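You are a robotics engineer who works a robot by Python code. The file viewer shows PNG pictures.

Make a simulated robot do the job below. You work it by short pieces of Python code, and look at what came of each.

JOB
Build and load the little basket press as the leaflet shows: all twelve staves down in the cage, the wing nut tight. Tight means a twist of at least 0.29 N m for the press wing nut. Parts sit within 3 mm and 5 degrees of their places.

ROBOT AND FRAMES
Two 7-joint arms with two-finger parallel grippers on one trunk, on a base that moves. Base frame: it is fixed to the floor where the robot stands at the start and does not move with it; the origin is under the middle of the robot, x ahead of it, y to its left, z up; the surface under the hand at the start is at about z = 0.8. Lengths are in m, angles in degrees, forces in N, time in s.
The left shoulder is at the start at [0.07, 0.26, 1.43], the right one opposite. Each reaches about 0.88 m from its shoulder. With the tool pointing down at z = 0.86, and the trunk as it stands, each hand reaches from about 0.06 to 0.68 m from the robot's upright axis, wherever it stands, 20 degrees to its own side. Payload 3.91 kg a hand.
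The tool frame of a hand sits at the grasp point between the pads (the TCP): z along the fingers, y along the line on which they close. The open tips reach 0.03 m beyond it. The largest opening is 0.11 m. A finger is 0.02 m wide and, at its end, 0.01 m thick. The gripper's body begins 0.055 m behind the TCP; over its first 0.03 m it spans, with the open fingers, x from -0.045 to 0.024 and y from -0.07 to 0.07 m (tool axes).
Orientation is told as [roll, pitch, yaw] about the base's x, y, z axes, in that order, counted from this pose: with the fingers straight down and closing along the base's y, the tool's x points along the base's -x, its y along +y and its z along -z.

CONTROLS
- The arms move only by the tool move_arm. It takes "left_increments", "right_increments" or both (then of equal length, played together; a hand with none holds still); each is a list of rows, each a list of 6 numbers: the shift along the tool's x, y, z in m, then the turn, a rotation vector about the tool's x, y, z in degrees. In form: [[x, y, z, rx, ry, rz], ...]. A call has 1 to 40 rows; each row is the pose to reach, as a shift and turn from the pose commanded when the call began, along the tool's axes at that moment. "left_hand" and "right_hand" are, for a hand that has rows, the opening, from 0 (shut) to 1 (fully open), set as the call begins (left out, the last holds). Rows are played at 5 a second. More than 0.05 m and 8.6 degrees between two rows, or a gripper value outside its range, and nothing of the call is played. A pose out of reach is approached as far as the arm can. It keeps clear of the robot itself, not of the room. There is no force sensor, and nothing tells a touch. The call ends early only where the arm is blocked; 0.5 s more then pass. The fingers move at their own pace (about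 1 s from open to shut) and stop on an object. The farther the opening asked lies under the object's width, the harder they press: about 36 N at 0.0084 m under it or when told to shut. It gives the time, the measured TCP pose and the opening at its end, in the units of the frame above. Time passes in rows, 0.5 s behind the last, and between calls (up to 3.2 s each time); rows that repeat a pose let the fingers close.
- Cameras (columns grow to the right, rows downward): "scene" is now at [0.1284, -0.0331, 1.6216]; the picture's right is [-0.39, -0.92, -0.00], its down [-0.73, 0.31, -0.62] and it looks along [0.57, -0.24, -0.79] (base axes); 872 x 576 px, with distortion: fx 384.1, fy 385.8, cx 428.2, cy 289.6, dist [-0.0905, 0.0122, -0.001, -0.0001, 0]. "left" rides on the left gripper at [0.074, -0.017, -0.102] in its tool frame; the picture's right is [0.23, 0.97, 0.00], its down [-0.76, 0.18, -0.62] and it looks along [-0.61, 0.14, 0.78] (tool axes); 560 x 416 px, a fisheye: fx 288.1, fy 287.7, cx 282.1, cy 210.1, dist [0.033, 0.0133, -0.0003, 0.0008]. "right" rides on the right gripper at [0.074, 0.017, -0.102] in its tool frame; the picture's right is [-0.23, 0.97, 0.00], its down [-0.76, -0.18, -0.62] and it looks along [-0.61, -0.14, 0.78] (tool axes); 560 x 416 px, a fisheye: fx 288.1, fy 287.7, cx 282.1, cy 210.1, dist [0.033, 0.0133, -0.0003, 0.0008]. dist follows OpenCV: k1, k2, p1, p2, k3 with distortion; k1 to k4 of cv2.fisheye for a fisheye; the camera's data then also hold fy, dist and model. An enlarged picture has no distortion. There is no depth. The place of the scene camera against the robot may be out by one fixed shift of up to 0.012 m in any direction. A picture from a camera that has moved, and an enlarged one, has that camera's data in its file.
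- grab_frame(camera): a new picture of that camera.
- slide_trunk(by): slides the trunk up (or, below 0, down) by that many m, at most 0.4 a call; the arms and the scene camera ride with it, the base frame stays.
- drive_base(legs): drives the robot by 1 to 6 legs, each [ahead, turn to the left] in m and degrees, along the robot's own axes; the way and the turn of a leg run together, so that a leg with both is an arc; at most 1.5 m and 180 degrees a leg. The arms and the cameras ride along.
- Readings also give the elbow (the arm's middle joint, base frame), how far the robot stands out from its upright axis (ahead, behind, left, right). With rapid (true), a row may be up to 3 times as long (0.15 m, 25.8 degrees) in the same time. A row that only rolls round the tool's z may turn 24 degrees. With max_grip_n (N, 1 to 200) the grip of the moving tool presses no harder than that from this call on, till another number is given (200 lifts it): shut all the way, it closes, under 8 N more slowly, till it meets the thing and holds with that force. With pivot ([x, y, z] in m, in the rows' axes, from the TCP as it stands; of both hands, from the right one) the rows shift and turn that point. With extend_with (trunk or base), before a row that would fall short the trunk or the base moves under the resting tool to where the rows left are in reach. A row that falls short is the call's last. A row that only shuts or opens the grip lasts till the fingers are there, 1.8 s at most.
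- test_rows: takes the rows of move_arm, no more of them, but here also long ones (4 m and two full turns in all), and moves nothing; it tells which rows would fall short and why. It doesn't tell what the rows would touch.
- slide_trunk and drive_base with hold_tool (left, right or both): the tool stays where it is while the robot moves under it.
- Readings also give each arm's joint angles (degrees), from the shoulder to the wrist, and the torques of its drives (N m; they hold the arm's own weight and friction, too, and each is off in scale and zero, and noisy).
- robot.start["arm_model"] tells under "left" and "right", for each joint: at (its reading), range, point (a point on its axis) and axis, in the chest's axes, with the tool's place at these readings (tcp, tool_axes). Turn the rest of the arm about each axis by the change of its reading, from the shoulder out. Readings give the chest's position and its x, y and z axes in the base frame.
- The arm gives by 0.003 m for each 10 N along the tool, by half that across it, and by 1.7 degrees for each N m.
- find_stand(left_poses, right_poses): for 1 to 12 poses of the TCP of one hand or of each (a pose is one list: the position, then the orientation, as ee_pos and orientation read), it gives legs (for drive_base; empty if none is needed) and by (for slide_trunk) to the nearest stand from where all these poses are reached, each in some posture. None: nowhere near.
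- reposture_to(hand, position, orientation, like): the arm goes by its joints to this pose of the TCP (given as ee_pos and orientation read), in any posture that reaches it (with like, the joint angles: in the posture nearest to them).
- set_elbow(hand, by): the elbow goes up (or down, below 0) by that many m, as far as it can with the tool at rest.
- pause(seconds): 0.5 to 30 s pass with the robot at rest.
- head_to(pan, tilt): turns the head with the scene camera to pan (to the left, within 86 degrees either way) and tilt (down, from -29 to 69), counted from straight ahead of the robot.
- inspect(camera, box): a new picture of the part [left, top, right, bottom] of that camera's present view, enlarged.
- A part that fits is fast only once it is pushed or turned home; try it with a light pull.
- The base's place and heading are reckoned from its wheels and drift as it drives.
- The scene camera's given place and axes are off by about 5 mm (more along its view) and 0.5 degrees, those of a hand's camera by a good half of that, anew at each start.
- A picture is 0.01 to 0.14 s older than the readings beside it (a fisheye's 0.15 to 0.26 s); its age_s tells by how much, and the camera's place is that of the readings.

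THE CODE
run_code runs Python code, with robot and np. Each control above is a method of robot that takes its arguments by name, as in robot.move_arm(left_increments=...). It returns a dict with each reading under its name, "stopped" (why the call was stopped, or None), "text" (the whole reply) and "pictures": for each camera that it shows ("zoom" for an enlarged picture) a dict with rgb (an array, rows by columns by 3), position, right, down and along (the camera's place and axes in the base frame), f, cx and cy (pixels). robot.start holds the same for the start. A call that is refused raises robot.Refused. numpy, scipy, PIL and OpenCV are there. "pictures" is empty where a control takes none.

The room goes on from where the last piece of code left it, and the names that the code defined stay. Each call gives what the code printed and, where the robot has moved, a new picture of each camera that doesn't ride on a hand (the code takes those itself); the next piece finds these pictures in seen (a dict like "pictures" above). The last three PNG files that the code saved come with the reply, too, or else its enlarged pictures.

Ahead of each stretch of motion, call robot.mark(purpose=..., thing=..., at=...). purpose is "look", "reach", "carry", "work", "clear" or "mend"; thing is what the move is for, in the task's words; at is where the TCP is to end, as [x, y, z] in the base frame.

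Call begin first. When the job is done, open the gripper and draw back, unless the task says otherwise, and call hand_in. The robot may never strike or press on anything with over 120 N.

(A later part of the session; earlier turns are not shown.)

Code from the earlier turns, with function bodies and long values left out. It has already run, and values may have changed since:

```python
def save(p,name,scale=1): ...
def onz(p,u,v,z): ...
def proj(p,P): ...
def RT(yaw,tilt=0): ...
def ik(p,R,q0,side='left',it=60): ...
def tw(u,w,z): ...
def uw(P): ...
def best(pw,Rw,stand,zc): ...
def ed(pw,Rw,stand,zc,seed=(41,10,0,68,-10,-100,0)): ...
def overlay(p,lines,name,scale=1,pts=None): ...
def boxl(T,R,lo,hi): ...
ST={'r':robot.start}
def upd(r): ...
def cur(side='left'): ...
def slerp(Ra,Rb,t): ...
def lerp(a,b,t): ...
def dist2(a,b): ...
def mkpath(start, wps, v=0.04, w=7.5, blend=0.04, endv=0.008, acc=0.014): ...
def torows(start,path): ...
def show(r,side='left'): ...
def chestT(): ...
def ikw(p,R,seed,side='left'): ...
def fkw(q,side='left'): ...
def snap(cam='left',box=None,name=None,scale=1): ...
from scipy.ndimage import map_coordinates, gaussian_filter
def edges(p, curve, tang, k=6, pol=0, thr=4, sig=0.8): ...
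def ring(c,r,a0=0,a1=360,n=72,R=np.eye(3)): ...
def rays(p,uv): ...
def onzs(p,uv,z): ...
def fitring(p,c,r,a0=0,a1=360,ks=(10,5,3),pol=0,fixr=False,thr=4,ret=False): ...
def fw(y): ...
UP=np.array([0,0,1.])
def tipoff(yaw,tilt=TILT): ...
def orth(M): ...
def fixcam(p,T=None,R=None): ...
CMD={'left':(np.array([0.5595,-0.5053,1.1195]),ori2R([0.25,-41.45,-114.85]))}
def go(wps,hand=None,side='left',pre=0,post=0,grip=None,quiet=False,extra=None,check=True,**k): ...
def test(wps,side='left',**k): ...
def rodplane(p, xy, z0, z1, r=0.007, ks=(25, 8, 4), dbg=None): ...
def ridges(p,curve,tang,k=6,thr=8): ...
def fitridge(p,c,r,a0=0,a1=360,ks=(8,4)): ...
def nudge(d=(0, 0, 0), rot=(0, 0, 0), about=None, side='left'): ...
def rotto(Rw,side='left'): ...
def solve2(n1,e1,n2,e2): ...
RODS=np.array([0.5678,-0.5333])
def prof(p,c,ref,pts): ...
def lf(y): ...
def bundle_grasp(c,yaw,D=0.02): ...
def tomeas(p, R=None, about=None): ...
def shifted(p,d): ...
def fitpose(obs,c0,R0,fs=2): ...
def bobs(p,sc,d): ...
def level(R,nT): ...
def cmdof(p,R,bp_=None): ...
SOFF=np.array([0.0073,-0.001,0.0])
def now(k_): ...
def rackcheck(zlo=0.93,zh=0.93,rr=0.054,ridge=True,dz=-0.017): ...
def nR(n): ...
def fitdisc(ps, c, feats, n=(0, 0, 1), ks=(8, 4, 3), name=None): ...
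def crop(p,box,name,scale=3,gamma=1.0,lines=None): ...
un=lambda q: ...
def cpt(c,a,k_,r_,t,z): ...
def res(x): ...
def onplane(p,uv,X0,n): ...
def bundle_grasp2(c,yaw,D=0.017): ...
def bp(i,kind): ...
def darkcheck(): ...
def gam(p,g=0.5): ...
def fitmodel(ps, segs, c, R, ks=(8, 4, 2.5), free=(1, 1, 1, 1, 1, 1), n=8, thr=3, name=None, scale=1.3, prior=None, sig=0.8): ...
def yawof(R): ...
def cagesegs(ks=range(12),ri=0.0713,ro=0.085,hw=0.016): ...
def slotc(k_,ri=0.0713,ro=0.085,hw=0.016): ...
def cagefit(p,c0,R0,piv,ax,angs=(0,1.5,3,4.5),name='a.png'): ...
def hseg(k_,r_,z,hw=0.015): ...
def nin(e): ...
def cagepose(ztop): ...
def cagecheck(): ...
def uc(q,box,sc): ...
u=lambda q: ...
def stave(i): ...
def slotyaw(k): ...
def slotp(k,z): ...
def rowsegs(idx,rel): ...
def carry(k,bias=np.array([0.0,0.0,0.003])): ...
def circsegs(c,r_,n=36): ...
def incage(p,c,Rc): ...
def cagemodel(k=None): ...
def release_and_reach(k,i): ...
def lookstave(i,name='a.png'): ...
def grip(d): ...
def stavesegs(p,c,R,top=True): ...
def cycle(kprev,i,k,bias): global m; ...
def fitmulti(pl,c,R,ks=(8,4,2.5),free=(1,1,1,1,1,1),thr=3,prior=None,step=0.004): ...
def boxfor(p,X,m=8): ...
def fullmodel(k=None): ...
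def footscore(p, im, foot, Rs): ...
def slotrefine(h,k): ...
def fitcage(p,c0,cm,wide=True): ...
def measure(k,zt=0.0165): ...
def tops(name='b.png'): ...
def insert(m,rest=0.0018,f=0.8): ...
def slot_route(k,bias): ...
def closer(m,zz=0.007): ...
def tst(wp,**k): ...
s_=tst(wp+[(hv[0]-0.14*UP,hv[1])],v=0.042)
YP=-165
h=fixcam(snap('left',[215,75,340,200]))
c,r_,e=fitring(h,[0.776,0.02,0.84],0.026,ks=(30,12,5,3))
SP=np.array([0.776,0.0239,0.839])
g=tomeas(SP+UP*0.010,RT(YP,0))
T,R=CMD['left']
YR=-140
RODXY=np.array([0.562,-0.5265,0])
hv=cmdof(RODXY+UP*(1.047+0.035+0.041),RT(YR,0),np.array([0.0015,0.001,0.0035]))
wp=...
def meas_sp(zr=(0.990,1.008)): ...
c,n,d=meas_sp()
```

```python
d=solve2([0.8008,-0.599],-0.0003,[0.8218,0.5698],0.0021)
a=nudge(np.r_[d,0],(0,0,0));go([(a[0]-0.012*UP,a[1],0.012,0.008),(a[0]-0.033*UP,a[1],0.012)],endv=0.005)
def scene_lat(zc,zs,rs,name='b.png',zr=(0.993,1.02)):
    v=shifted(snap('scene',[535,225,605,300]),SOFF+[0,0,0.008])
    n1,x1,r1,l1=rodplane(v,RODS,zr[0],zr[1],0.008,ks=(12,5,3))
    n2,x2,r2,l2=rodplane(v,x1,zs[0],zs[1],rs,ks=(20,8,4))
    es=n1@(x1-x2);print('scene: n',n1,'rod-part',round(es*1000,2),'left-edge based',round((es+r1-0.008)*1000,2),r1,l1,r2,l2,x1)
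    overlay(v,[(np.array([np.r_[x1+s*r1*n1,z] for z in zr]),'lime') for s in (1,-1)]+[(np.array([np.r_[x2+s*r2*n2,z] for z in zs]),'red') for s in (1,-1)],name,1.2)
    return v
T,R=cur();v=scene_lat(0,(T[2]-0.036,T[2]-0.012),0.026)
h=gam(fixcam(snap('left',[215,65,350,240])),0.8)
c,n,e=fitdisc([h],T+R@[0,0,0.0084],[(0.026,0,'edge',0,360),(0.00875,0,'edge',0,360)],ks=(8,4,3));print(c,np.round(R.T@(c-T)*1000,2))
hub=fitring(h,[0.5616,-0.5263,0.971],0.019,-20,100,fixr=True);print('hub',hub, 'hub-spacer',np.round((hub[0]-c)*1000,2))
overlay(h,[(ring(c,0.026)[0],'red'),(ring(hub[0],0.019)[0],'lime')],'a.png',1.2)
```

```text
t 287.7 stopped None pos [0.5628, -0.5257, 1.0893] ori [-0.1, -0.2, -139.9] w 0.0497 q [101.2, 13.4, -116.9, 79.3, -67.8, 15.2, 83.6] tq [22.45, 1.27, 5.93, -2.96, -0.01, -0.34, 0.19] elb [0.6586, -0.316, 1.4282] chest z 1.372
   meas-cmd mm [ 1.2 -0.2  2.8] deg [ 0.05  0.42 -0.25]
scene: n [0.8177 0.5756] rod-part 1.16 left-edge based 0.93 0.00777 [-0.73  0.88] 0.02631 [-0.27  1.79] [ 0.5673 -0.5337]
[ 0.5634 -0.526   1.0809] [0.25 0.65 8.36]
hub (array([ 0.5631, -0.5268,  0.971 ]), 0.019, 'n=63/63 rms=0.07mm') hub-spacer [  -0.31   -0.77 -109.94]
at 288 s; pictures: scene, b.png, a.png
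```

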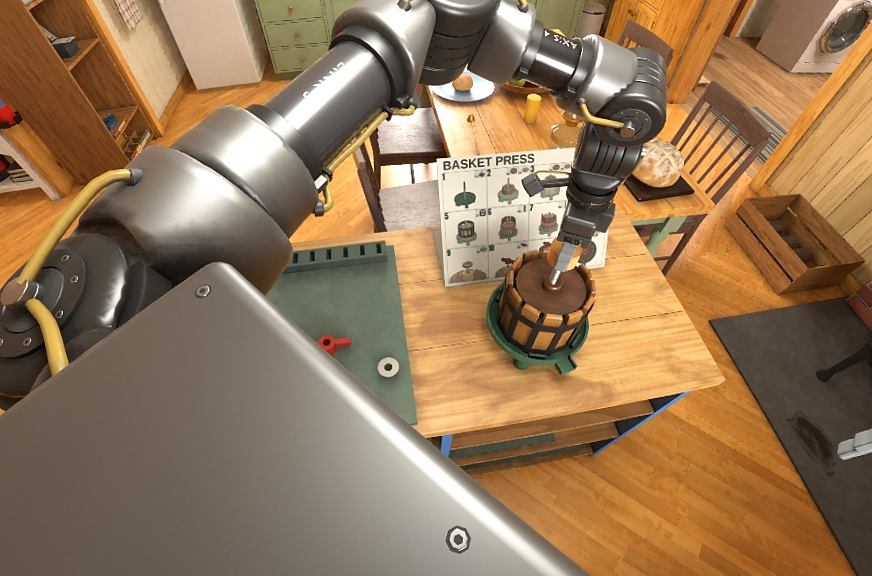

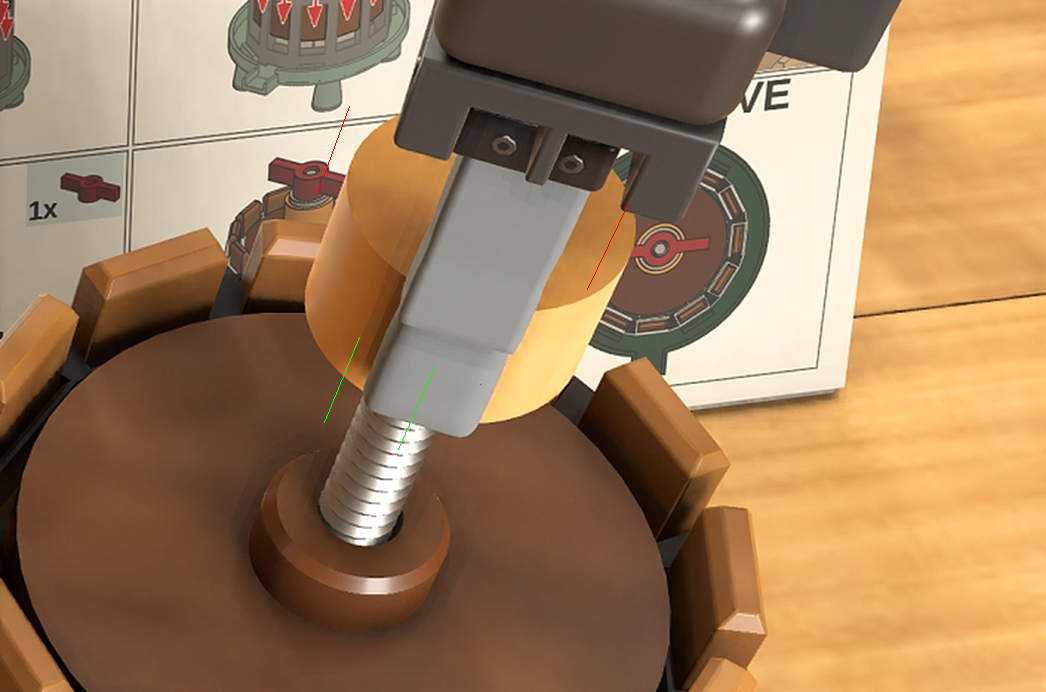

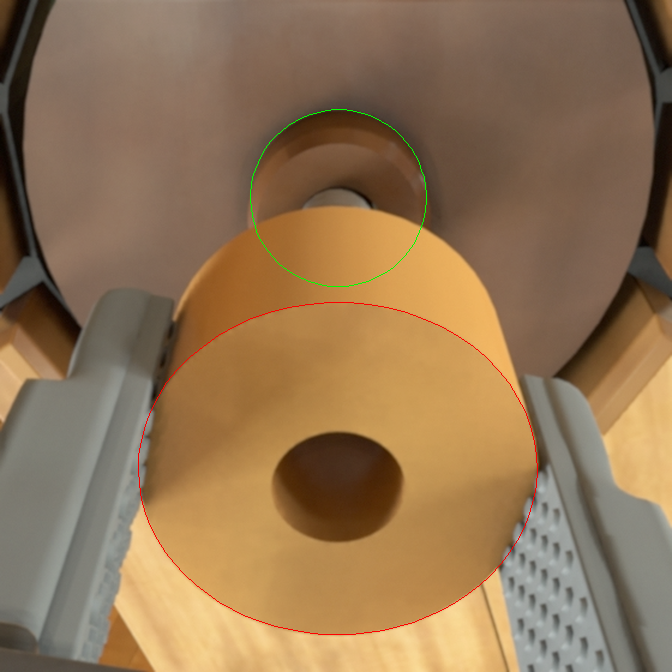

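```python
SO2=SOFF+[0,0,-0.009]
def scene_lat(zs,rs,name='b.png',zr=(0.990,1.012)):
    v=shifted(snap('scene',[535,225,605,300]),SO2)
    n1,x1,r1,l1=rodplane(v,RODS,zr[0],zr[1],0.008,ks=(20,6,3))
    n2,x2,r2,l2=rodplane(v,x1,zs[0],zs[1],rs,ks=(20,8,4))
    es=n1@(x1-x2);print('scene: n',n1,'rod-part',round(es*1000,2),'left-edge based',round((es+r1-0.008)*1000,2),r1,l1,r2,l2,x1)
    overlay(v,[(np.array([np.r_[x1+s*r1*n1,z] for z in zr]),'lime') for s in (1,-1)]+[(np.array([np.r_[x2+s*r2*n2,z] for z in zs]),'red') for s in (1,-1)],name,1.2)
    return v
v=scene_lat((T[2]-0.036,T[2]-0.012),0.026)
```

```text
scene: n [0.8184 0.5746] rod-part -0.44 left-edge based -0.37 0.00807 [ 0.   -0.56] 0.02558 [  0.95 -33.53] [ 0.5666 -0.5341]
at 288 s; pictures: b.png
```

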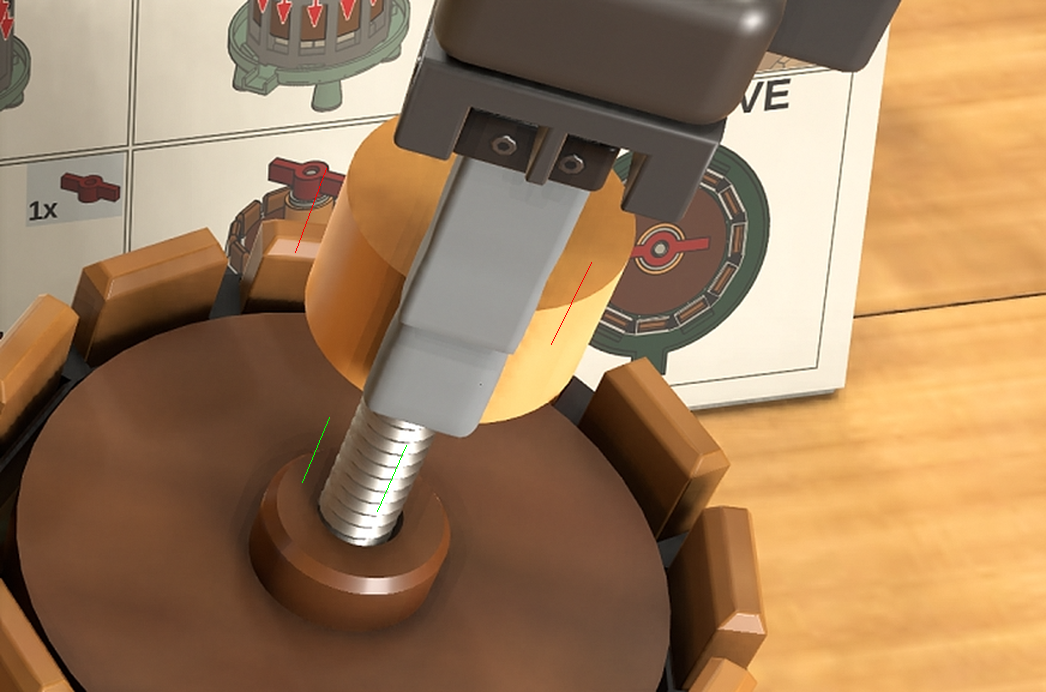

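```python
SO2=SOFF+[-0.003,-0.003,0.003];ROD2=np.array([0.5603,-0.526])
def scene_lat(zs,rs,name='b.png',zr=(0.990,1.012)):
    v=shifted(snap('scene',[535,225,605,300]),SO2)
    n1,x1,r1,l1=rodplane(v,ROD2,zr[0],zr[1],0.008,ks=(10,5,3))
    n2,x2,r2,l2=rodplane(v,x1,zs[0],zs[1],rs,ks=(14,6,3))
    es=n1@(x1-x2);print('scene: n',n1,'rod-part',round(es*1000,2),'left-edge based',round((es+r1-0.008)*1000,2),r1,l1,r2,l2,x1)
    overlay(v,[(np.array([np.r_[x1+s*r1*n1,z] for z in zr]),'lime') for s in (1,-1)]+[(np.array([np.r_[x2+s*r2*n2,z] for z in zs]),'red') for s in (1,-1)],name,1.2)
    return v
v=scene_lat((T[2]-0.036,T[2]-0.012),0.026)
```

```text
scene: n [0.8229 0.5682] rod-part 0.19 left-edge based 0.01 0.00782 [-0.03  0.31] 0.0261 [0.43 0.33] [ 0.5608 -0.5257]
at 288 s; pictures: b.png
```

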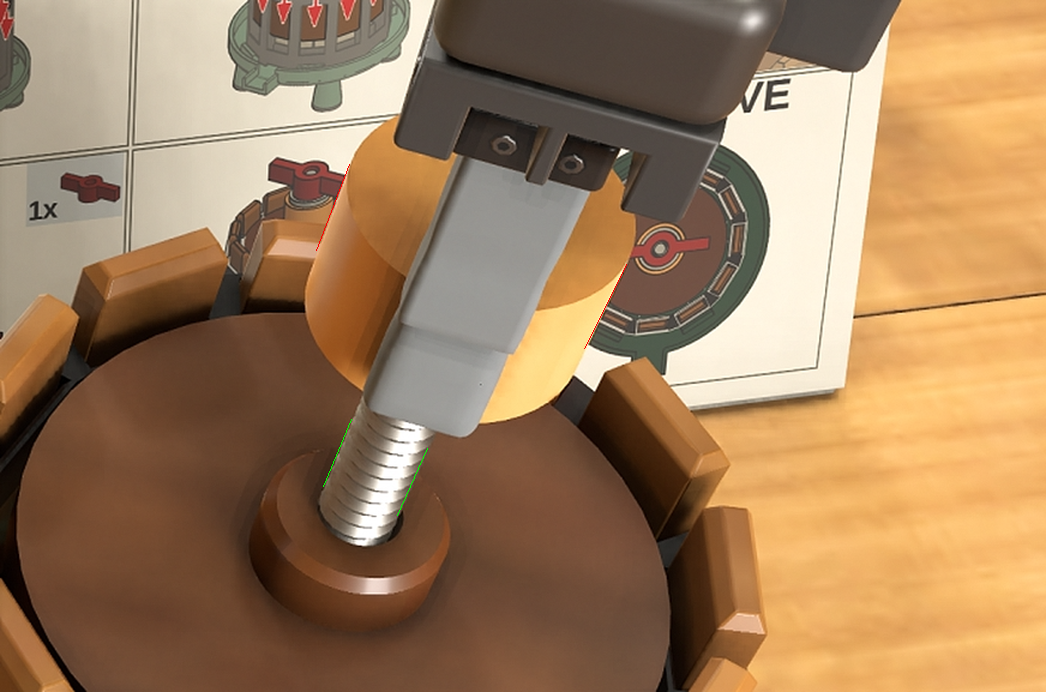

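```python
def zfit(p,xy,r,z0,arcs,span=0.015):
    im=np.asarray(p['rgb'],float);G=[gaussian_filter(im[...,i],1.0) for i in range(3)];o=[]
    from scipy.ndimage import map_coordinates as mc
    for z in np.arange(z0-span,z0+span,0.0002):
        s=0
        for a0,a1 in arcs:
            an=np.radians(np.linspace(a0,a1,40));D=np.c_[np.cos(an),np.sin(an),0*an]
            A=proj(p,np.r_[xy[:2],z]+D*(r-0.0004));B=proj(p,np.r_[xy[:2],z]+D*(r+0.0004))
            s+=np.mean(np.minimum(60,np.sqrt(sum((mc(g,A.T[::-1],order=1)-mc(g,B.T[::-1],order=1))**2 for g in G))))
        o.append((s,z))
    s,z=max(o);return round(z,4),round(s,1)
x1=np.array([0.5608,-0.5257])
zt=zfit(v,x1,0.026,1.075,[(55,95),(165,200)]);zb=zfit(v,x1,0.026,1.045,[(50,95),(170,205)]);zh=zfit(v,x1,0.019,0.972,[(60,190)],0.006);zh2=zfit(v,x1,0.0165,0.987,[(-30,20),(215,260)],0.006)
print(zt,zb,zh,zh2)
overlay(v,[(ring(np.r_[x1,zt[0]],0.026)[0],'red'),(ring(np.r_[x1,zb[0]],0.026)[0],'red'),(ring(np.r_[x1,zh[0]],0.019)[0],'lime'),(ring(np.r_[x1,zh2[0]],0.0165)[0],'lime')],'b.png',1.3)
```

```text
(np.float64(1.0798), np.float64(85.7)) (np.float64(1.0482), np.float64(116.1)) (np.float64(0.9716), np.float64(13.9)) (np.float64(0.9892), np.float64(13.8))
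at 288 s; pictures: b.png
```

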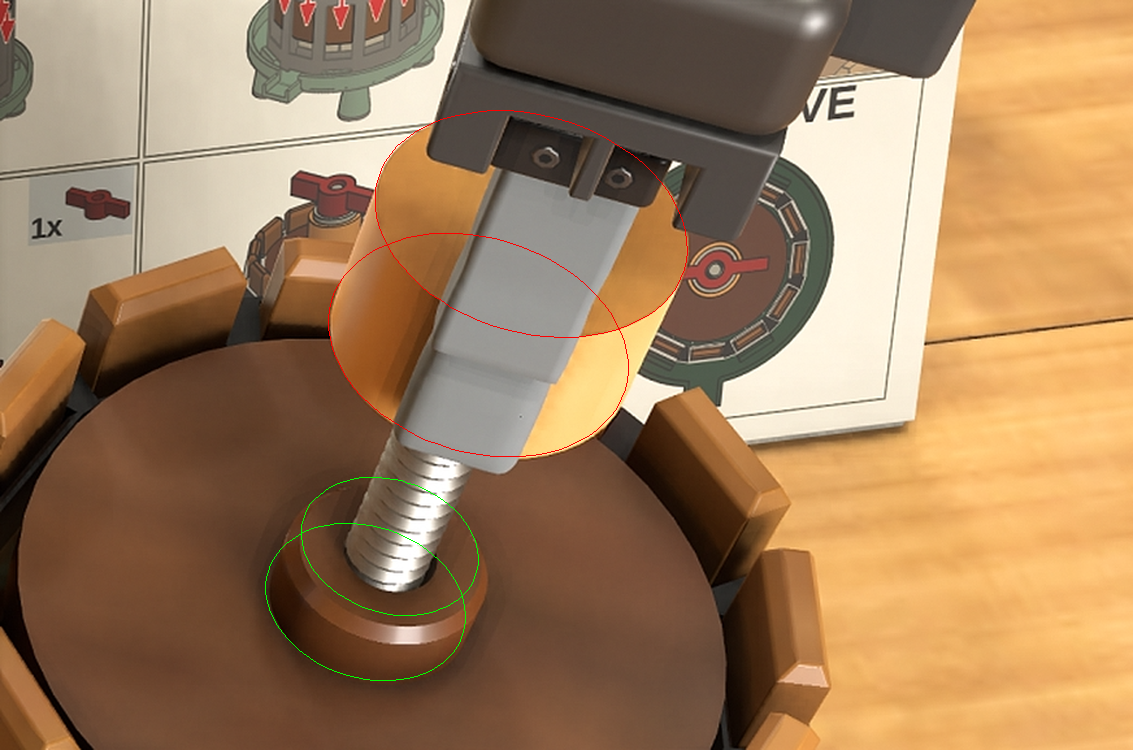

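```python
T0,_=cur();a=nudge([-0.0004,0.0003,0])
go([(a[0]-0.012*UP,a[1],0.004)],endv=0.004)
T,R=cur();h=gam(fixcam(snap('left',[215,65,350,240])),0.8)
c,n,e=fitdisc([h],T+R@[0,0,0.0084],[(0.026,0,'edge',0,360),(0.00875,0,'edge',0,360)],ks=(8,4,3));print(np.round(R.T@(c-T)*1000,2),np.degrees(n[:2]),T-T0)
v=shifted(snap('scene',[535,225,605,300]),SO2);zt=zfit(v,x1,0.026,1.068,[(55,95),(165,200)],0.01);print(zt)
if abs(zt[0]-1.0678)<0.002:
    a=nudge(-UP*(zt[0]-0.032-0.9877-0.0012));go([(a[0],a[1],0.012)],endv=0.003)
    v=shifted(snap('scene',[535,235,605,310]),SO2);print(zfit(v,x1,0.026,1.021,[(55,95),(165,200)],0.008));save(v,'b.png',1.2)
    snap('left',[215,65,350,240],'a.png')
```

```text
t 288.9 stopped None pos [0.5626, -0.5236, 1.078] ori [-0.1, -0.2, -139.9] w 0.0497 q [99.9, 13.3, -117.2, 78.8, -67.1, 14.3, 83.4] tq [22.09, 0.27, 5.95, -3.05, 0.0, -0.24, 0.27] elb [0.6605, -0.3176, 1.4258] chest z 1.372
   meas-cmd mm [1.4 1.6 3.5] deg [ 0.05  0.42 -0.25]
[0.26 0.65 8.34] [ 0.5491 -0.2684] [-0.0002  0.0021 -0.0113]
(np.float64(1.0686), np.float64(63.9))
t 290.4 stopped None pos [0.5618, -0.5247, 1.0299] ori [-0.1, -0.2, -139.9] w 0.0497 q [95.7, 12.3, -120.0, 76.3, -62.9, 12.1, 82.8] tq [21.54, -0.17, 5.23, -2.57, -0.08, -0.21, 0.26] elb [0.6529, -0.3255, 1.3908] chest z 1.3698
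   meas-cmd mm [0.6 0.5 3.1] deg [ 0.05  0.42 -0.25]
(np.float64(1.0218), np.float64(60.9))
at 290 s; pictures: scene, b.png, a.png
```

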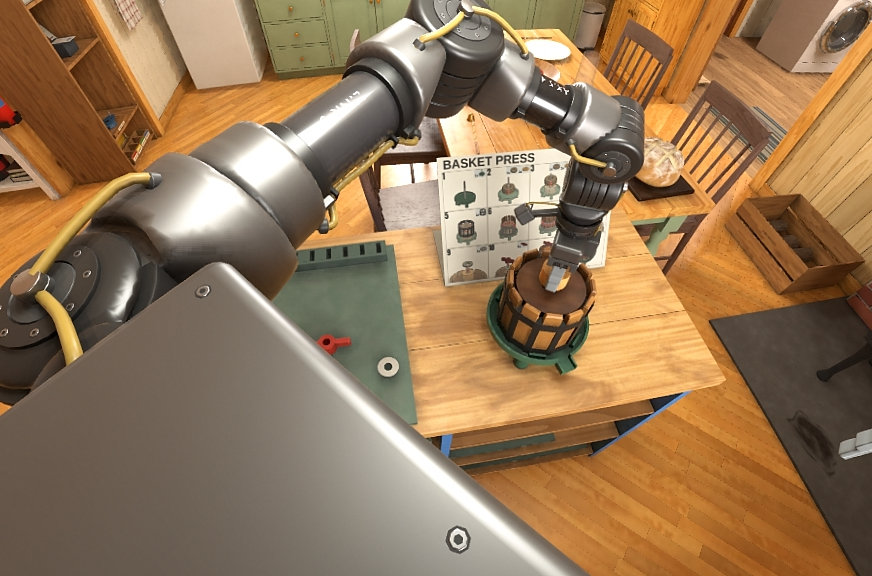

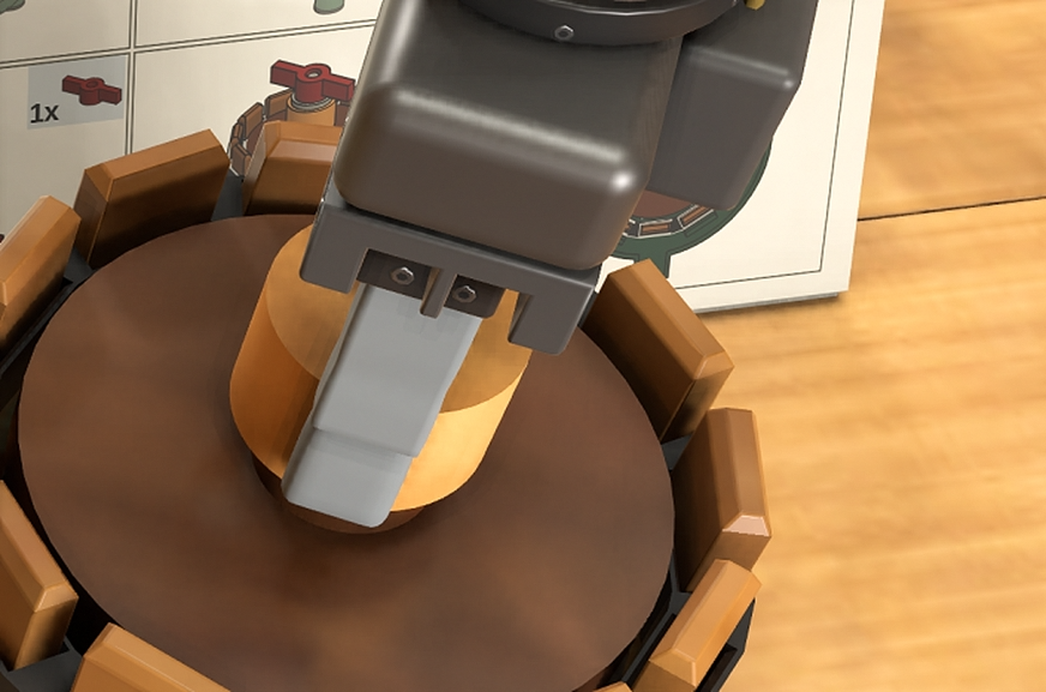

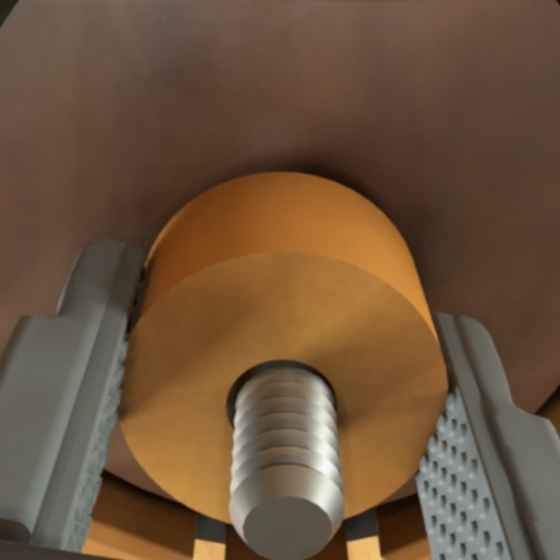

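```python
T,R=cur();hrod=gam(fixcam(snap('left',[255,165,315,245])),0.8);save(hrod,'rod.png',1.3);TROD=(T.copy(),R.copy(),CMD['left'])
go([],hand=0.62,post=1,quiet=True)
T,R=CMD['left'];robot.mark(purpose='clear',thing='spacer',at=list(T+0.065*UP))
WP=np.array([0.6183,-0.201,0.820]);YW=-140
g=cmdof(WP+UP*0.025,RT(YW,0),np.array([0.002,0.001,0.004]))
robot.mark(purpose='reach',thing='washer',at=list(WP+UP*0.025))
wp=[(T+0.075*UP,R,0.03,0.025),(np.array([0.598,-0.33,1.075]),R,None,0.07),(g[0]+0.10*UP,g[1],None,0.04),(g[0]+0.035*UP,g[1],0.02)]
print(tst(wp+[(g[0],g[1])],v=0.042))
go(wp,v=0.042)
v=shifted(snap('scene',[535,235,605,310]),SO2);print(zfit(v,x1,0.026,1.019,[(55,200)],0.008));save(v,'b.png',1.2)
snap('left',None,'l.png',1.5);
```

```text
OK
t 294.6 stopped None pos [0.6174, -0.2019, 0.8789] ori [-0.1, -0.1, -139.9] w 0.0675 q [71.4, 50.1, -123.1, 120.0, -51.5, -32.4, 79.2] tq [12.57, 4.08, 4.17, 2.35, 0.07, -0.4, 0.22] elb [0.8063, -0.1195, 1.27] chest z 1.3711
   meas-cmd mm [1.1 0.1 2.9] deg [ 0.11  0.34 -0.25]
(np.float64(1.017), np.float64(43.6))
at 295 s; pictures: scene, rod.png, b.png, l.png
```

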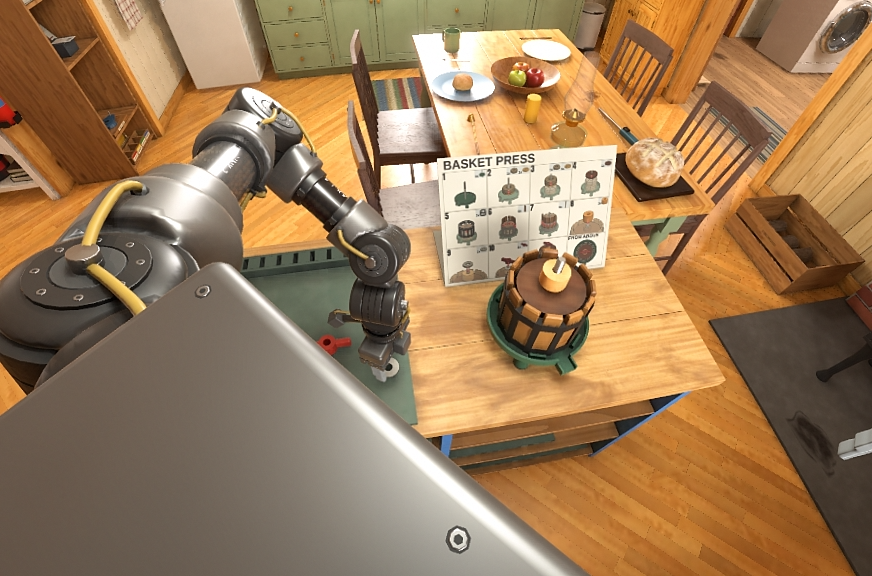

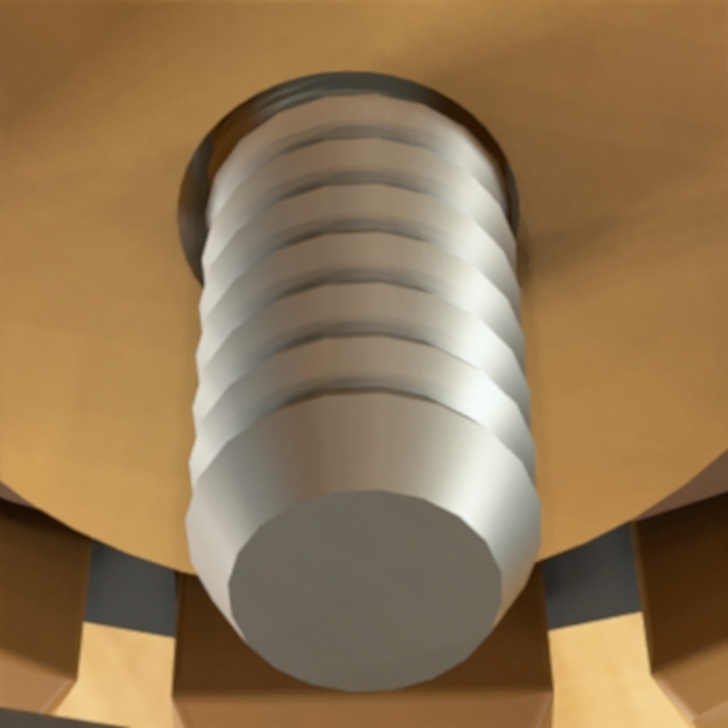

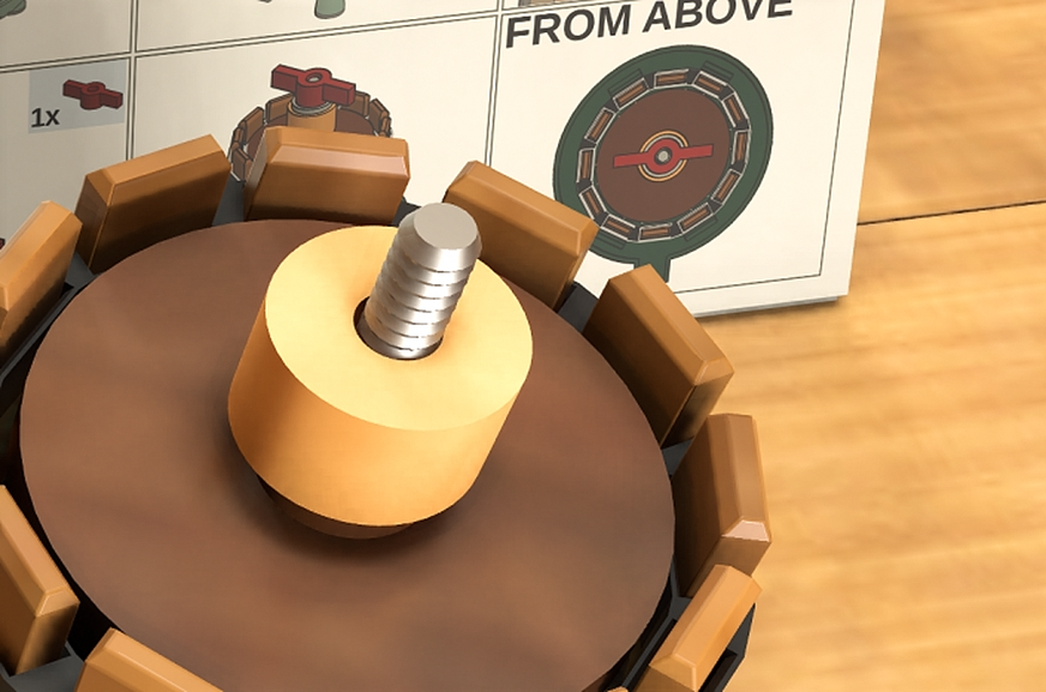

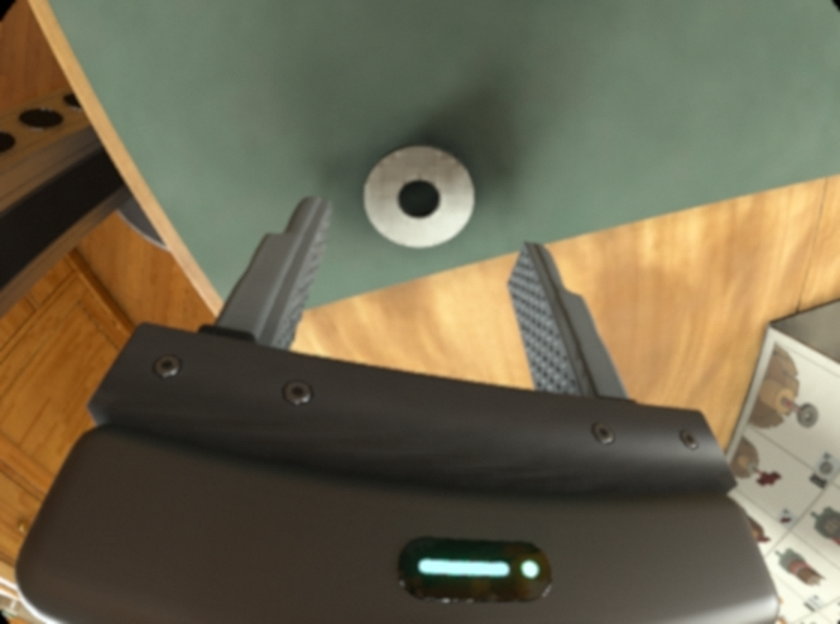

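```python
T,R=cur();h=gam(fixcam(snap('left',[232,85,328,180])),0.8)
for z in (0.818,0.820,0.822):
    print(z,fitring(h,[0.6183,-0.201,z],0.022,150,330,ks=(30,12,5,3)),fitring(h,[0.6183,-0.201,z],0.00875,150,330,ks=(20,12,5,3)))
c,r_,e=fitring(h,[0.6183,-0.201,0.82],0.022,150,330,ks=(30,12,5,3))
overlay(h,[(ring(c,r_)[0],'red'),(ring(c,0.00875)[0],'red'),(ring(c-0.004*UP,r_)[0],'cyan')],'a.png',1.3)
v=shifted(snap('scene',[355,345,425,392]),SO2);save(v,'b.png',1.0)
# rod
Tr,Rr_,_=TROD
for z in (1.044,1.046,1.048): print(z,fitring(hrod,[0.5618,-0.5245,z],0.006,ks=(30,12,5,3)))
```

```text
0.818 (array([ 0.6193, -0.1968,  0.818 ]), np.float64(0.02227), 'n=72/72 rms=0.02mm') (array([ 0.6193, -0.1968,  0.818 ]), np.float64(0.00884), 'n=72/72 rms=0.01mm')
0.82 (array([ 0.6198, -0.1961,  0.82  ]), np.float64(0.02199), 'n=72/72 rms=0.02mm') (array([ 0.6198, -0.1961,  0.82  ]), np.float64(0.00873), 'n=72/72 rms=0.01mm')
numpy/_core/_methods.py:222: RuntimeWarning: Degrees of freedom <= 0 for slice
  ret = _var(a, axis=axis, dtype=dtype, out=out, ddof=ddof,
numpy/_core/_methods.py:180: RuntimeWarning: invalid value encountered in divide
  arrmean = um.true_divide(arrmean, div, out=arrmean,
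numpy/_core/_methods.py:214: RuntimeWarning: invalid value encountered in scalar divide
  ret = ret.dtype.type(ret / rcount)
0.822 (array([ 0.6203, -0.1955,  0.822 ]), np.float64(0.02172), 'n=72/72 rms=0.02mm') (array([3.4975, 0.582 , 0.822 ]), np.float64(2.98889), 'n=0/0 rms=nanmm')
1.044 (array([ 0.5619, -0.5269,  1.044 ]), np.float64(0.00803), 'n=41/46 rms=0.03mm')
1.046 (array([ 0.563 , -0.5255,  1.046 ]), np.float64(0.00785), 'n=41/46 rms=0.03mm')
1.048 (array([ 0.5618, -0.5248,  1.048 ]), np.float64(0.00618), 'n=4/5 rms=0.03mm')
at 295 s; pictures: a.png, b.png
```

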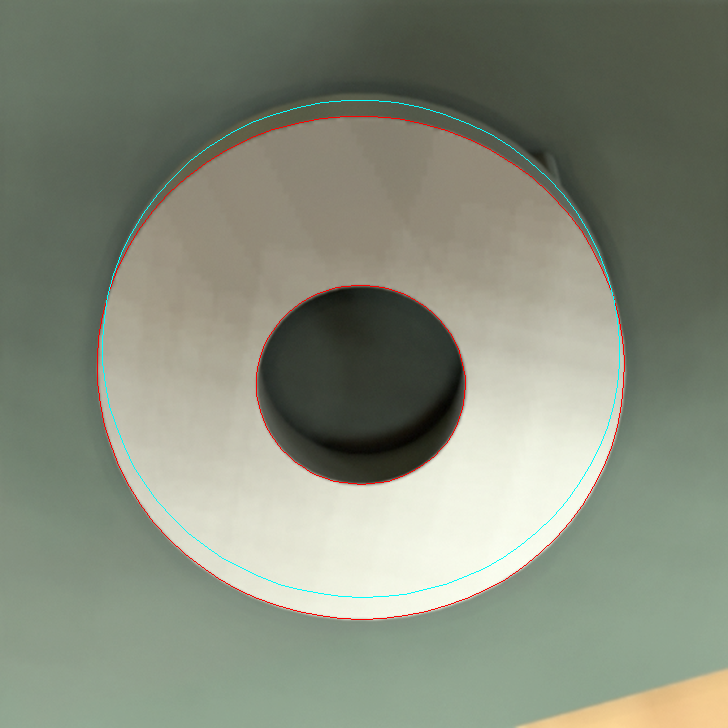

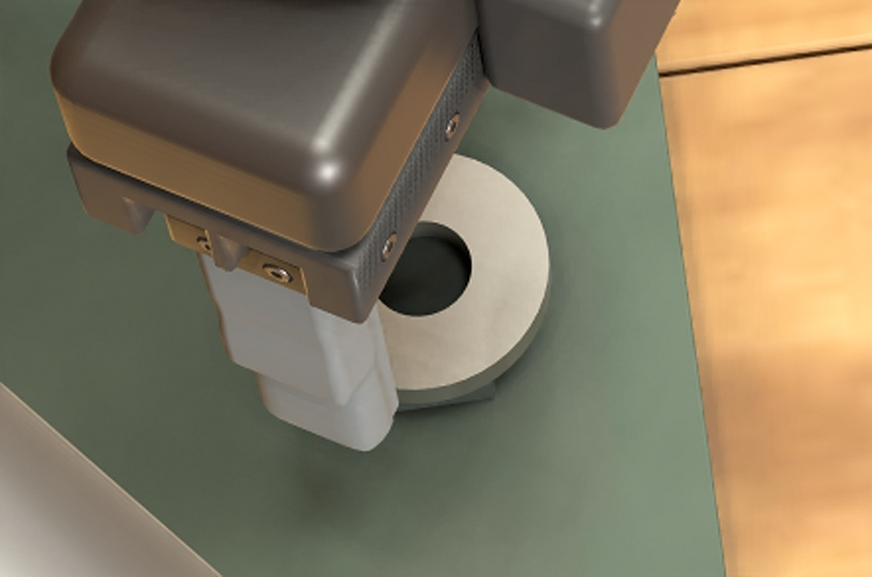

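```python
cr=np.array([0.5619,-0.5269]);o=hrod['position'];dv=(o[:2]-cr)/np.linalg.norm(o[:2]-cr);zs=np.linspace(1.015,1.05,701)
U=proj(hrod,np.c_[np.tile(cr+0.008*dv,(701,1)),zs])*1.3
print('ridge z',np.round(np.interp([95,137,183,230,281,335,392],U[:,1],zs),4))
WP=np.array([0.6198,-0.1961,0.820])
g=tomeas(WP+UP*0.0232,RT(YW,0))
go([(g[0]+UP*0.018,g[1],0.014,0.008),(g[0],g[1],0.010)],endv=0.004)
T,R=cur();h=gam(fixcam(snap('left',[215,85,345,215])),0.8)
c,n,e=fitdisc([h],WP,[(0.022,0,'edge',150,330),(0.00875,0,'edge',0,360)],ks=(20,8,4,3),name='a.png');cw=R.T@(c-T);print('washer in tool',np.round(cw*1000,2),e)
```

```text
ridge z [1.0197 1.0236 1.0277 1.0316 1.0357 1.0398 1.0439]
t 295.8 stopped None pos [0.6183, -0.1965, 0.8425] ori [-0.1, -0.2, -139.9] w 0.0675 q [66.1, 49.6, -122.8, 114.4, -45.9, -33.3, 73.0] tq [11.85, 4.58, 3.92, 2.6, 0.02, -0.36, 0.21] elb [0.8024, -0.1124, 1.2485] chest z 1.3711
   meas-cmd mm [-0.4 -0.3  2.2] deg [ 0.06  0.56 -0.15]
washer in tool [-0.42  1.44 22.27] in=144/144 med=0.13px
at 296 s; pictures: scene, a.png
```

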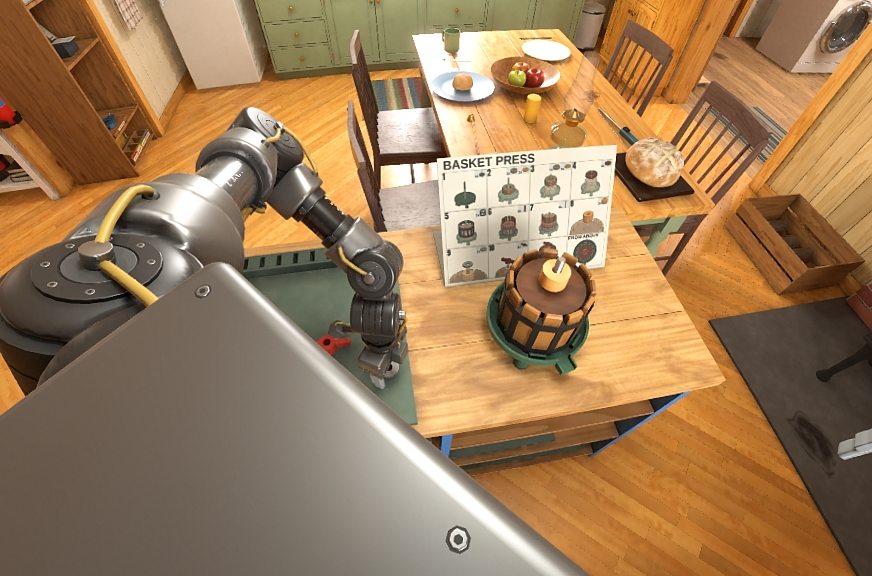

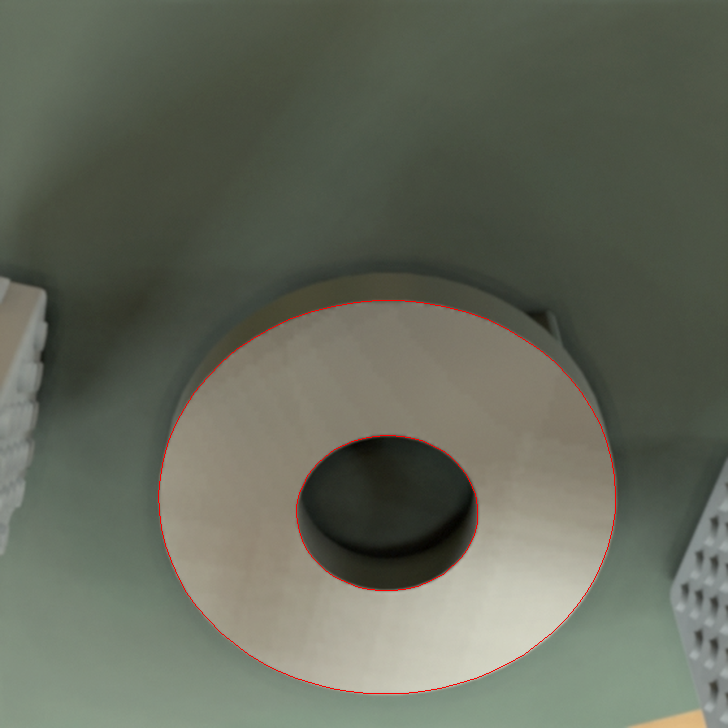

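```python
go([],hand=0,post=1)
print('w',ST['r']['left_width']);assert 0.038<ST['r']['left_width']<0.046
T,R=CMD['left']
robot.mark(purpose='carry',thing='washer',at=[0.562,-0.5255,1.049])
tgt=TROD[2][0]*[1,1,0]+UP*1.104
wp=[(T+0.07*UP,R,0.03,0.04),(np.array([0.598,-0.32,1.07]),R,None,0.08),(tgt+UP*0.004+np.array([0.012,0.06,0]),TROD[2][1],None,0.03),(tgt,TROD[2][1],0.02)]
print(tst(wp+[(tgt-0.06*UP,TROD[2][1])],v=0.042))
go(wp,v=0.042)
T,R=cur();h=gam(fixcam(snap('left',[215,65,350,220])),0.8)
c,n,e=fitdisc([h],T+R@cw,[(0.022,0,'edge',0,360),(0.00875,0,'edge',0,360)],ks=(20,8,4,3),name='a.png');print('washer in tool',np.round(R.T@(c-T)*1000,2),np.degrees(n[:2]),e)
v=shifted(snap('scene',[535,225,605,300]),SO2);save(v,'b.png',1.2)
```

```text
t 297.5 stopped None pos [0.6182, -0.1967, 0.8425] ori [0.2, 0.0, -139.8] w 0.0443 q [66.0, 49.5, -122.8, 114.5, -46.0, -33.7, 73.3] tq [12.79, 4.6, 3.86, 2.6, -0.02, -0.45, 0.4] elb [0.7975, -0.112, 1.2472] chest z 1.3711
   meas-cmd mm [-0.5 -0.5  2.2] deg [-0.04  0.21 -0.05]
w 0.0443
OK
t 301.0 stopped None pos [0.5633, -0.5251, 1.1079] ori [-0.1, -0.1, -139.8] w 0.0413 q [102.6, 13.7, -116.2, 79.9, -69.3, 16.0, 83.7] tq [22.15, 0.81, 5.99, -3.16, 0.01, -0.37, 0.36] elb [0.6607, -0.3172, 1.4428] chest z 1.3742
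   meas-cmd mm [2.1 0.1 3.9] deg [ 0.11  0.34 -0.15]
washer in tool [ 2.    0.3  26.64] [4.0032 6.6008] in=128/133 med=0.17px
at 301 s; pictures: scene, a.png, b.png
```

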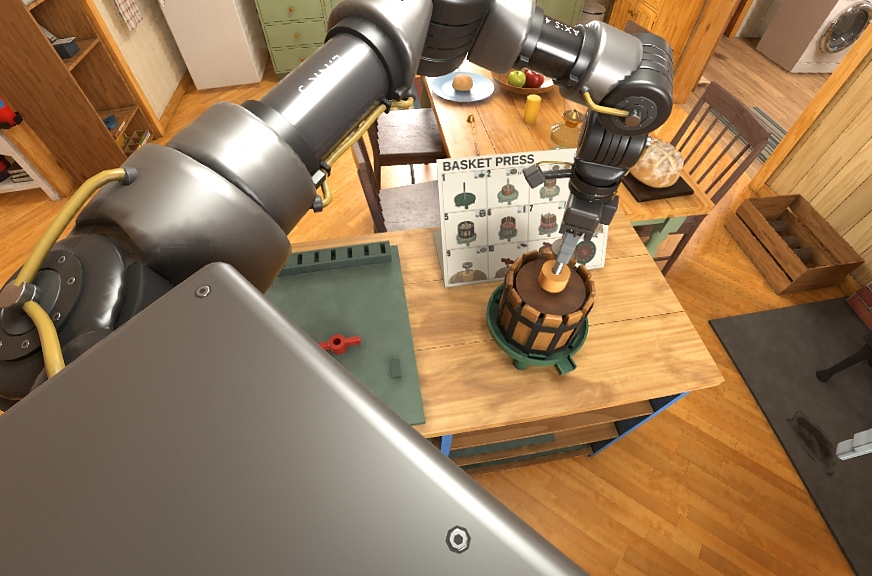

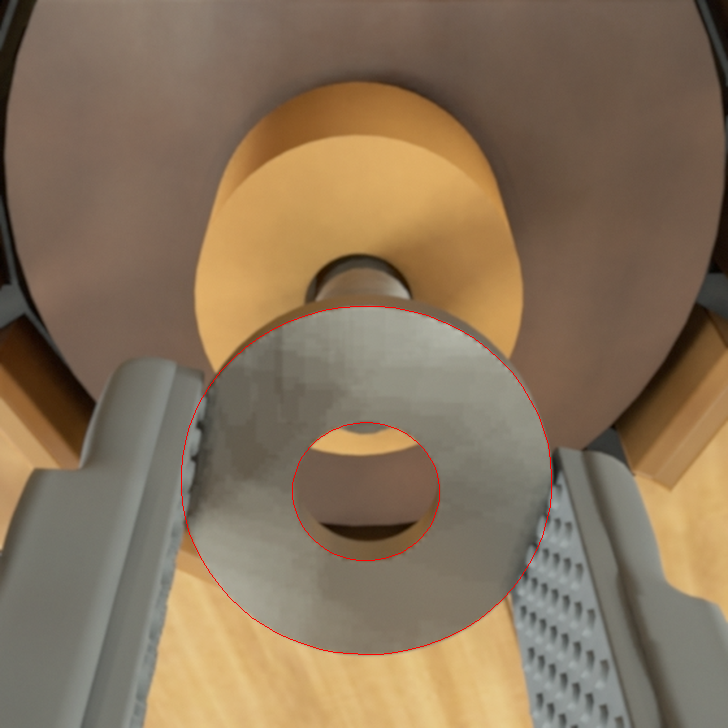

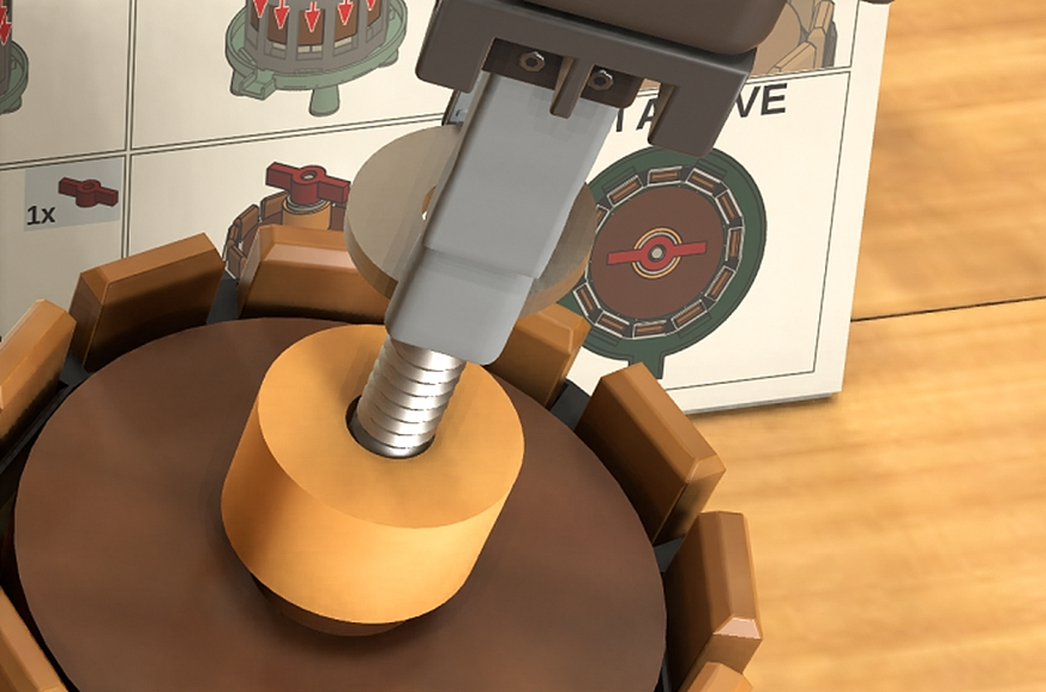

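```python
S=shifted(snap('scene'),SO2)
for a_,b_ in (((415,424),(425,422)),((393,246),(399,246)),((333,345),(341,343))):
    A=onz(S,a_,0.809);B=onz(S,b_,0.809);print(A,B,np.round((B-A)*1000,1))
save(shifted(snap('scene',[280,225,460,440]),SO2),'c.png',1.2)
cW,nW=c.copy(),n.copy()
cs_,ns_,e=fitdisc([h],[0.562,-0.526,1.018],[(0.026,0,'edge',-45,125),(0.026,-0.032,'edge',-10,90),(0.00875,0,'edge',-10,90)],ks=(14,8,4,3));print('spacer',cs_,np.degrees(ns_[:2]),e)
for z in (1.017,1.019): print(fitring(h,[0.562,-0.526,z],0.026,-45,125,ks=(14,8,4,3)))
print('washer',cW)
n1,x1_,r1,l1=rodplane(v,ROD2,1.018,1.032,0.008,ks=(10,5,3));print(n1,x1_,r1,l1)
sp=fitring(v,np.r_[x1_,1.017],0.026,30,240,fixr=True);print('scene spacer',sp,'rod-spacer lateral',n1@(x1_-sp[0][:2]))
Rn=nR(nW)
def wfit(p,c0):
    best=None
    def sc(cc):
        from scipy.ndimage import map_coordinates as mc
        s=0
        for dz,a0,a1 in ((0,-20,100),(0,190,250),(-0.005,45,95),(-0.005,165,205)):
            an=np.radians(np.linspace(a0,a1,30));D=np.c_[np.cos(an),np.sin(an),0*an]@Rn.T
            A=proj(p,cc+nW*dz+D*0.0217);B=proj(p,cc+nW*dz+D*0.0223)
            s+=np.mean(np.minimum(30,np.sqrt(sum((mc(g,A.T[::-1],order=1)-mc(g,B.T[::-1],order=1))**2 for g in G))))
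        return s
    im=np.asarray(p['rgb'],float);G=[gaussian_filter(im[...,i],1.0) for i in range(3)]
    o=[(sc(c0+np.r_[n1*a,z]),a,z) for a in np.arange(-0.005,0.005,0.0002) for z in np.arange(-0.006,0.006,0.0003)]
    s,a,z=max(o);return c0+np.r_[n1*a,z],a,s
cv,a_,s_=wfit(v,np.r_[x1_,cW[2]-0.001]);print('scene washer',cv,'washer-rod lateral',a_,s_)
overlay(v,[(ring(cv,0.022,R=Rn)[0],'red'),(ring(cv-0.005*nW,0.022,R=Rn)[0],'cyan'),(ring(sp[0],0.026)[0],'lime')]+[(np.array([np.r_[x1_+s*r1*n1,z] for z in (1.018,1.032)]),'lime') for s in (1,-1)],'b.png',1.3)
```

```text
Traceback (most recent call last):
  File "code123", line 4, in <module>
    A=onz(S,a_,0.809);B=onz(S,b_,0.809);print(A,B,np.round((B-A)*1000,1))
TypeError: onz() missing 1 required positional argument: 'z'
at 301 s; pictures: none, as the robot has not moved
```

```python
for a_,b_ in (((415,424),(425,422)),((393,246),(399,246)),((333,345),(341,343))):
    A=onz(S,*a_,0.809);B=onz(S,*b_,0.809);print(A,B,np.round((B-A)*1000,1))
save(shifted(snap('scene',[280,225,460,440]),SO2),'c.png',1.2)
cW,nW=c.copy(),n.copy()
cs_,ns_,e=fitdisc([h],[0.562,-0.526,1.018],[(0.026,0,'edge',-45,125),(0.026,-0.032,'edge',-10,90),(0.00875,0,'edge',-10,90)],ks=(14,8,4,3));print('spacer',cs_,np.degrees(ns_[:2]),e)
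for z in (1.017,1.019): print(fitring(h,[0.562,-0.526,z],0.026,-45,125,ks=(14,8,4,3)))
print('washer',cW)
n1,x1_,r1,l1=rodplane(v,ROD2,1.018,1.032,0.008,ks=(10,5,3));print(n1,x1_,r1,l1)
sp=fitring(v,np.r_[x1_,1.017],0.026,30,240,fixr=True);print('scene spacer',sp,'rod-spacer lateral',n1@(x1_-sp[0][:2]))
Rn=nR(nW)
from scipy.ndimage import map_coordinates as mc
def wfit(p,c0,nW):
    Rn=nR(nW)
    im=np.asarray(p['rgb'],float);G=[gaussian_filter(im[...,i],1.0) for i in range(3)]
    def sc(cc):
        s=0
        for dz,a0,a1 in ((0,-20,100),(0,190,250),(-0.005,45,95),(-0.005,165,205)):
            an=np.radians(np.linspace(a0,a1,30));D=np.c_[np.cos(an),np.sin(an),0*an]@Rn.T
            A=proj(p,cc+nW*dz+D*0.0217);B=proj(p,cc+nW*dz+D*0.0223)
            s+=np.mean(np.minimum(30,np.sqrt(sum((mc(g,A.T[::-1],order=1)-mc(g,B.T[::-1],order=1))**2 for g in G))))
        return s
    o=[(sc(c0+np.r_[n1*a,z]),a,z) for a in np.arange(-0.005,0.005,0.0002) for z in np.arange(-0.006,0.006,0.0003)]
    s,a,z=max(o);return c0+np.r_[n1*a,z],a,s
cv,a_,s_=wfit(v,np.r_[x1_,cW[2]-0.001],nW);print('scene washer',cv,'washer-rod lateral',a_,s_)
overlay(v,[(ring(cv,0.022,R=Rn)[0],'red'),(ring(cv-0.005*nW,0.022,R=Rn)[0],'cyan'),(ring(sp[0],0.026)[0],'lime')]+[(np.array([np.r_[x1_+s*r1*n1,z] for z in (1.018,1.032)]),'lime') for s in (1,-1)],'b.png',1.3)
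```

```text
[ 0.4902 -0.1962  0.809 ] [ 0.4849 -0.2153  0.809 ] [ -5.4 -19.1   0. ]
[ 0.9337 -0.3478  0.809 ] [ 0.9264 -0.3619  0.809 ] [ -7.3 -14.1   0. ]
[ 0.7272 -0.1106  0.809 ] [ 0.7238 -0.1282  0.809 ] [ -3.3 -17.6   0. ]
spacer [ 0.5629 -0.5248  1.0196] [ 0.3227 -0.1074] in=205/205 med=0.11px
(array([ 0.5624, -0.5255,  1.017 ]), np.float64(0.0263), 'n=61/61 rms=0.06mm')
(array([ 0.5629, -0.5249,  1.019 ]), np.float64(0.02602), 'n=61/61 rms=0.06mm')
washer [ 0.565  -0.524   1.0813]
[0.823  0.5681] [ 0.5609 -0.5256] 0.0079 [0.19 0.51]
scene spacer (array([ 0.5612, -0.525 ,  1.017 ]), 0.026, 'n=64/65 rms=0.06mm') rod-spacer lateral -0.0005891798150056004
scene washer [ 0.5629 -0.5242  1.0779] washer-rod lateral 0.002399999999999987 96.55211284346011
at 301 s; pictures: c.png, b.png
```

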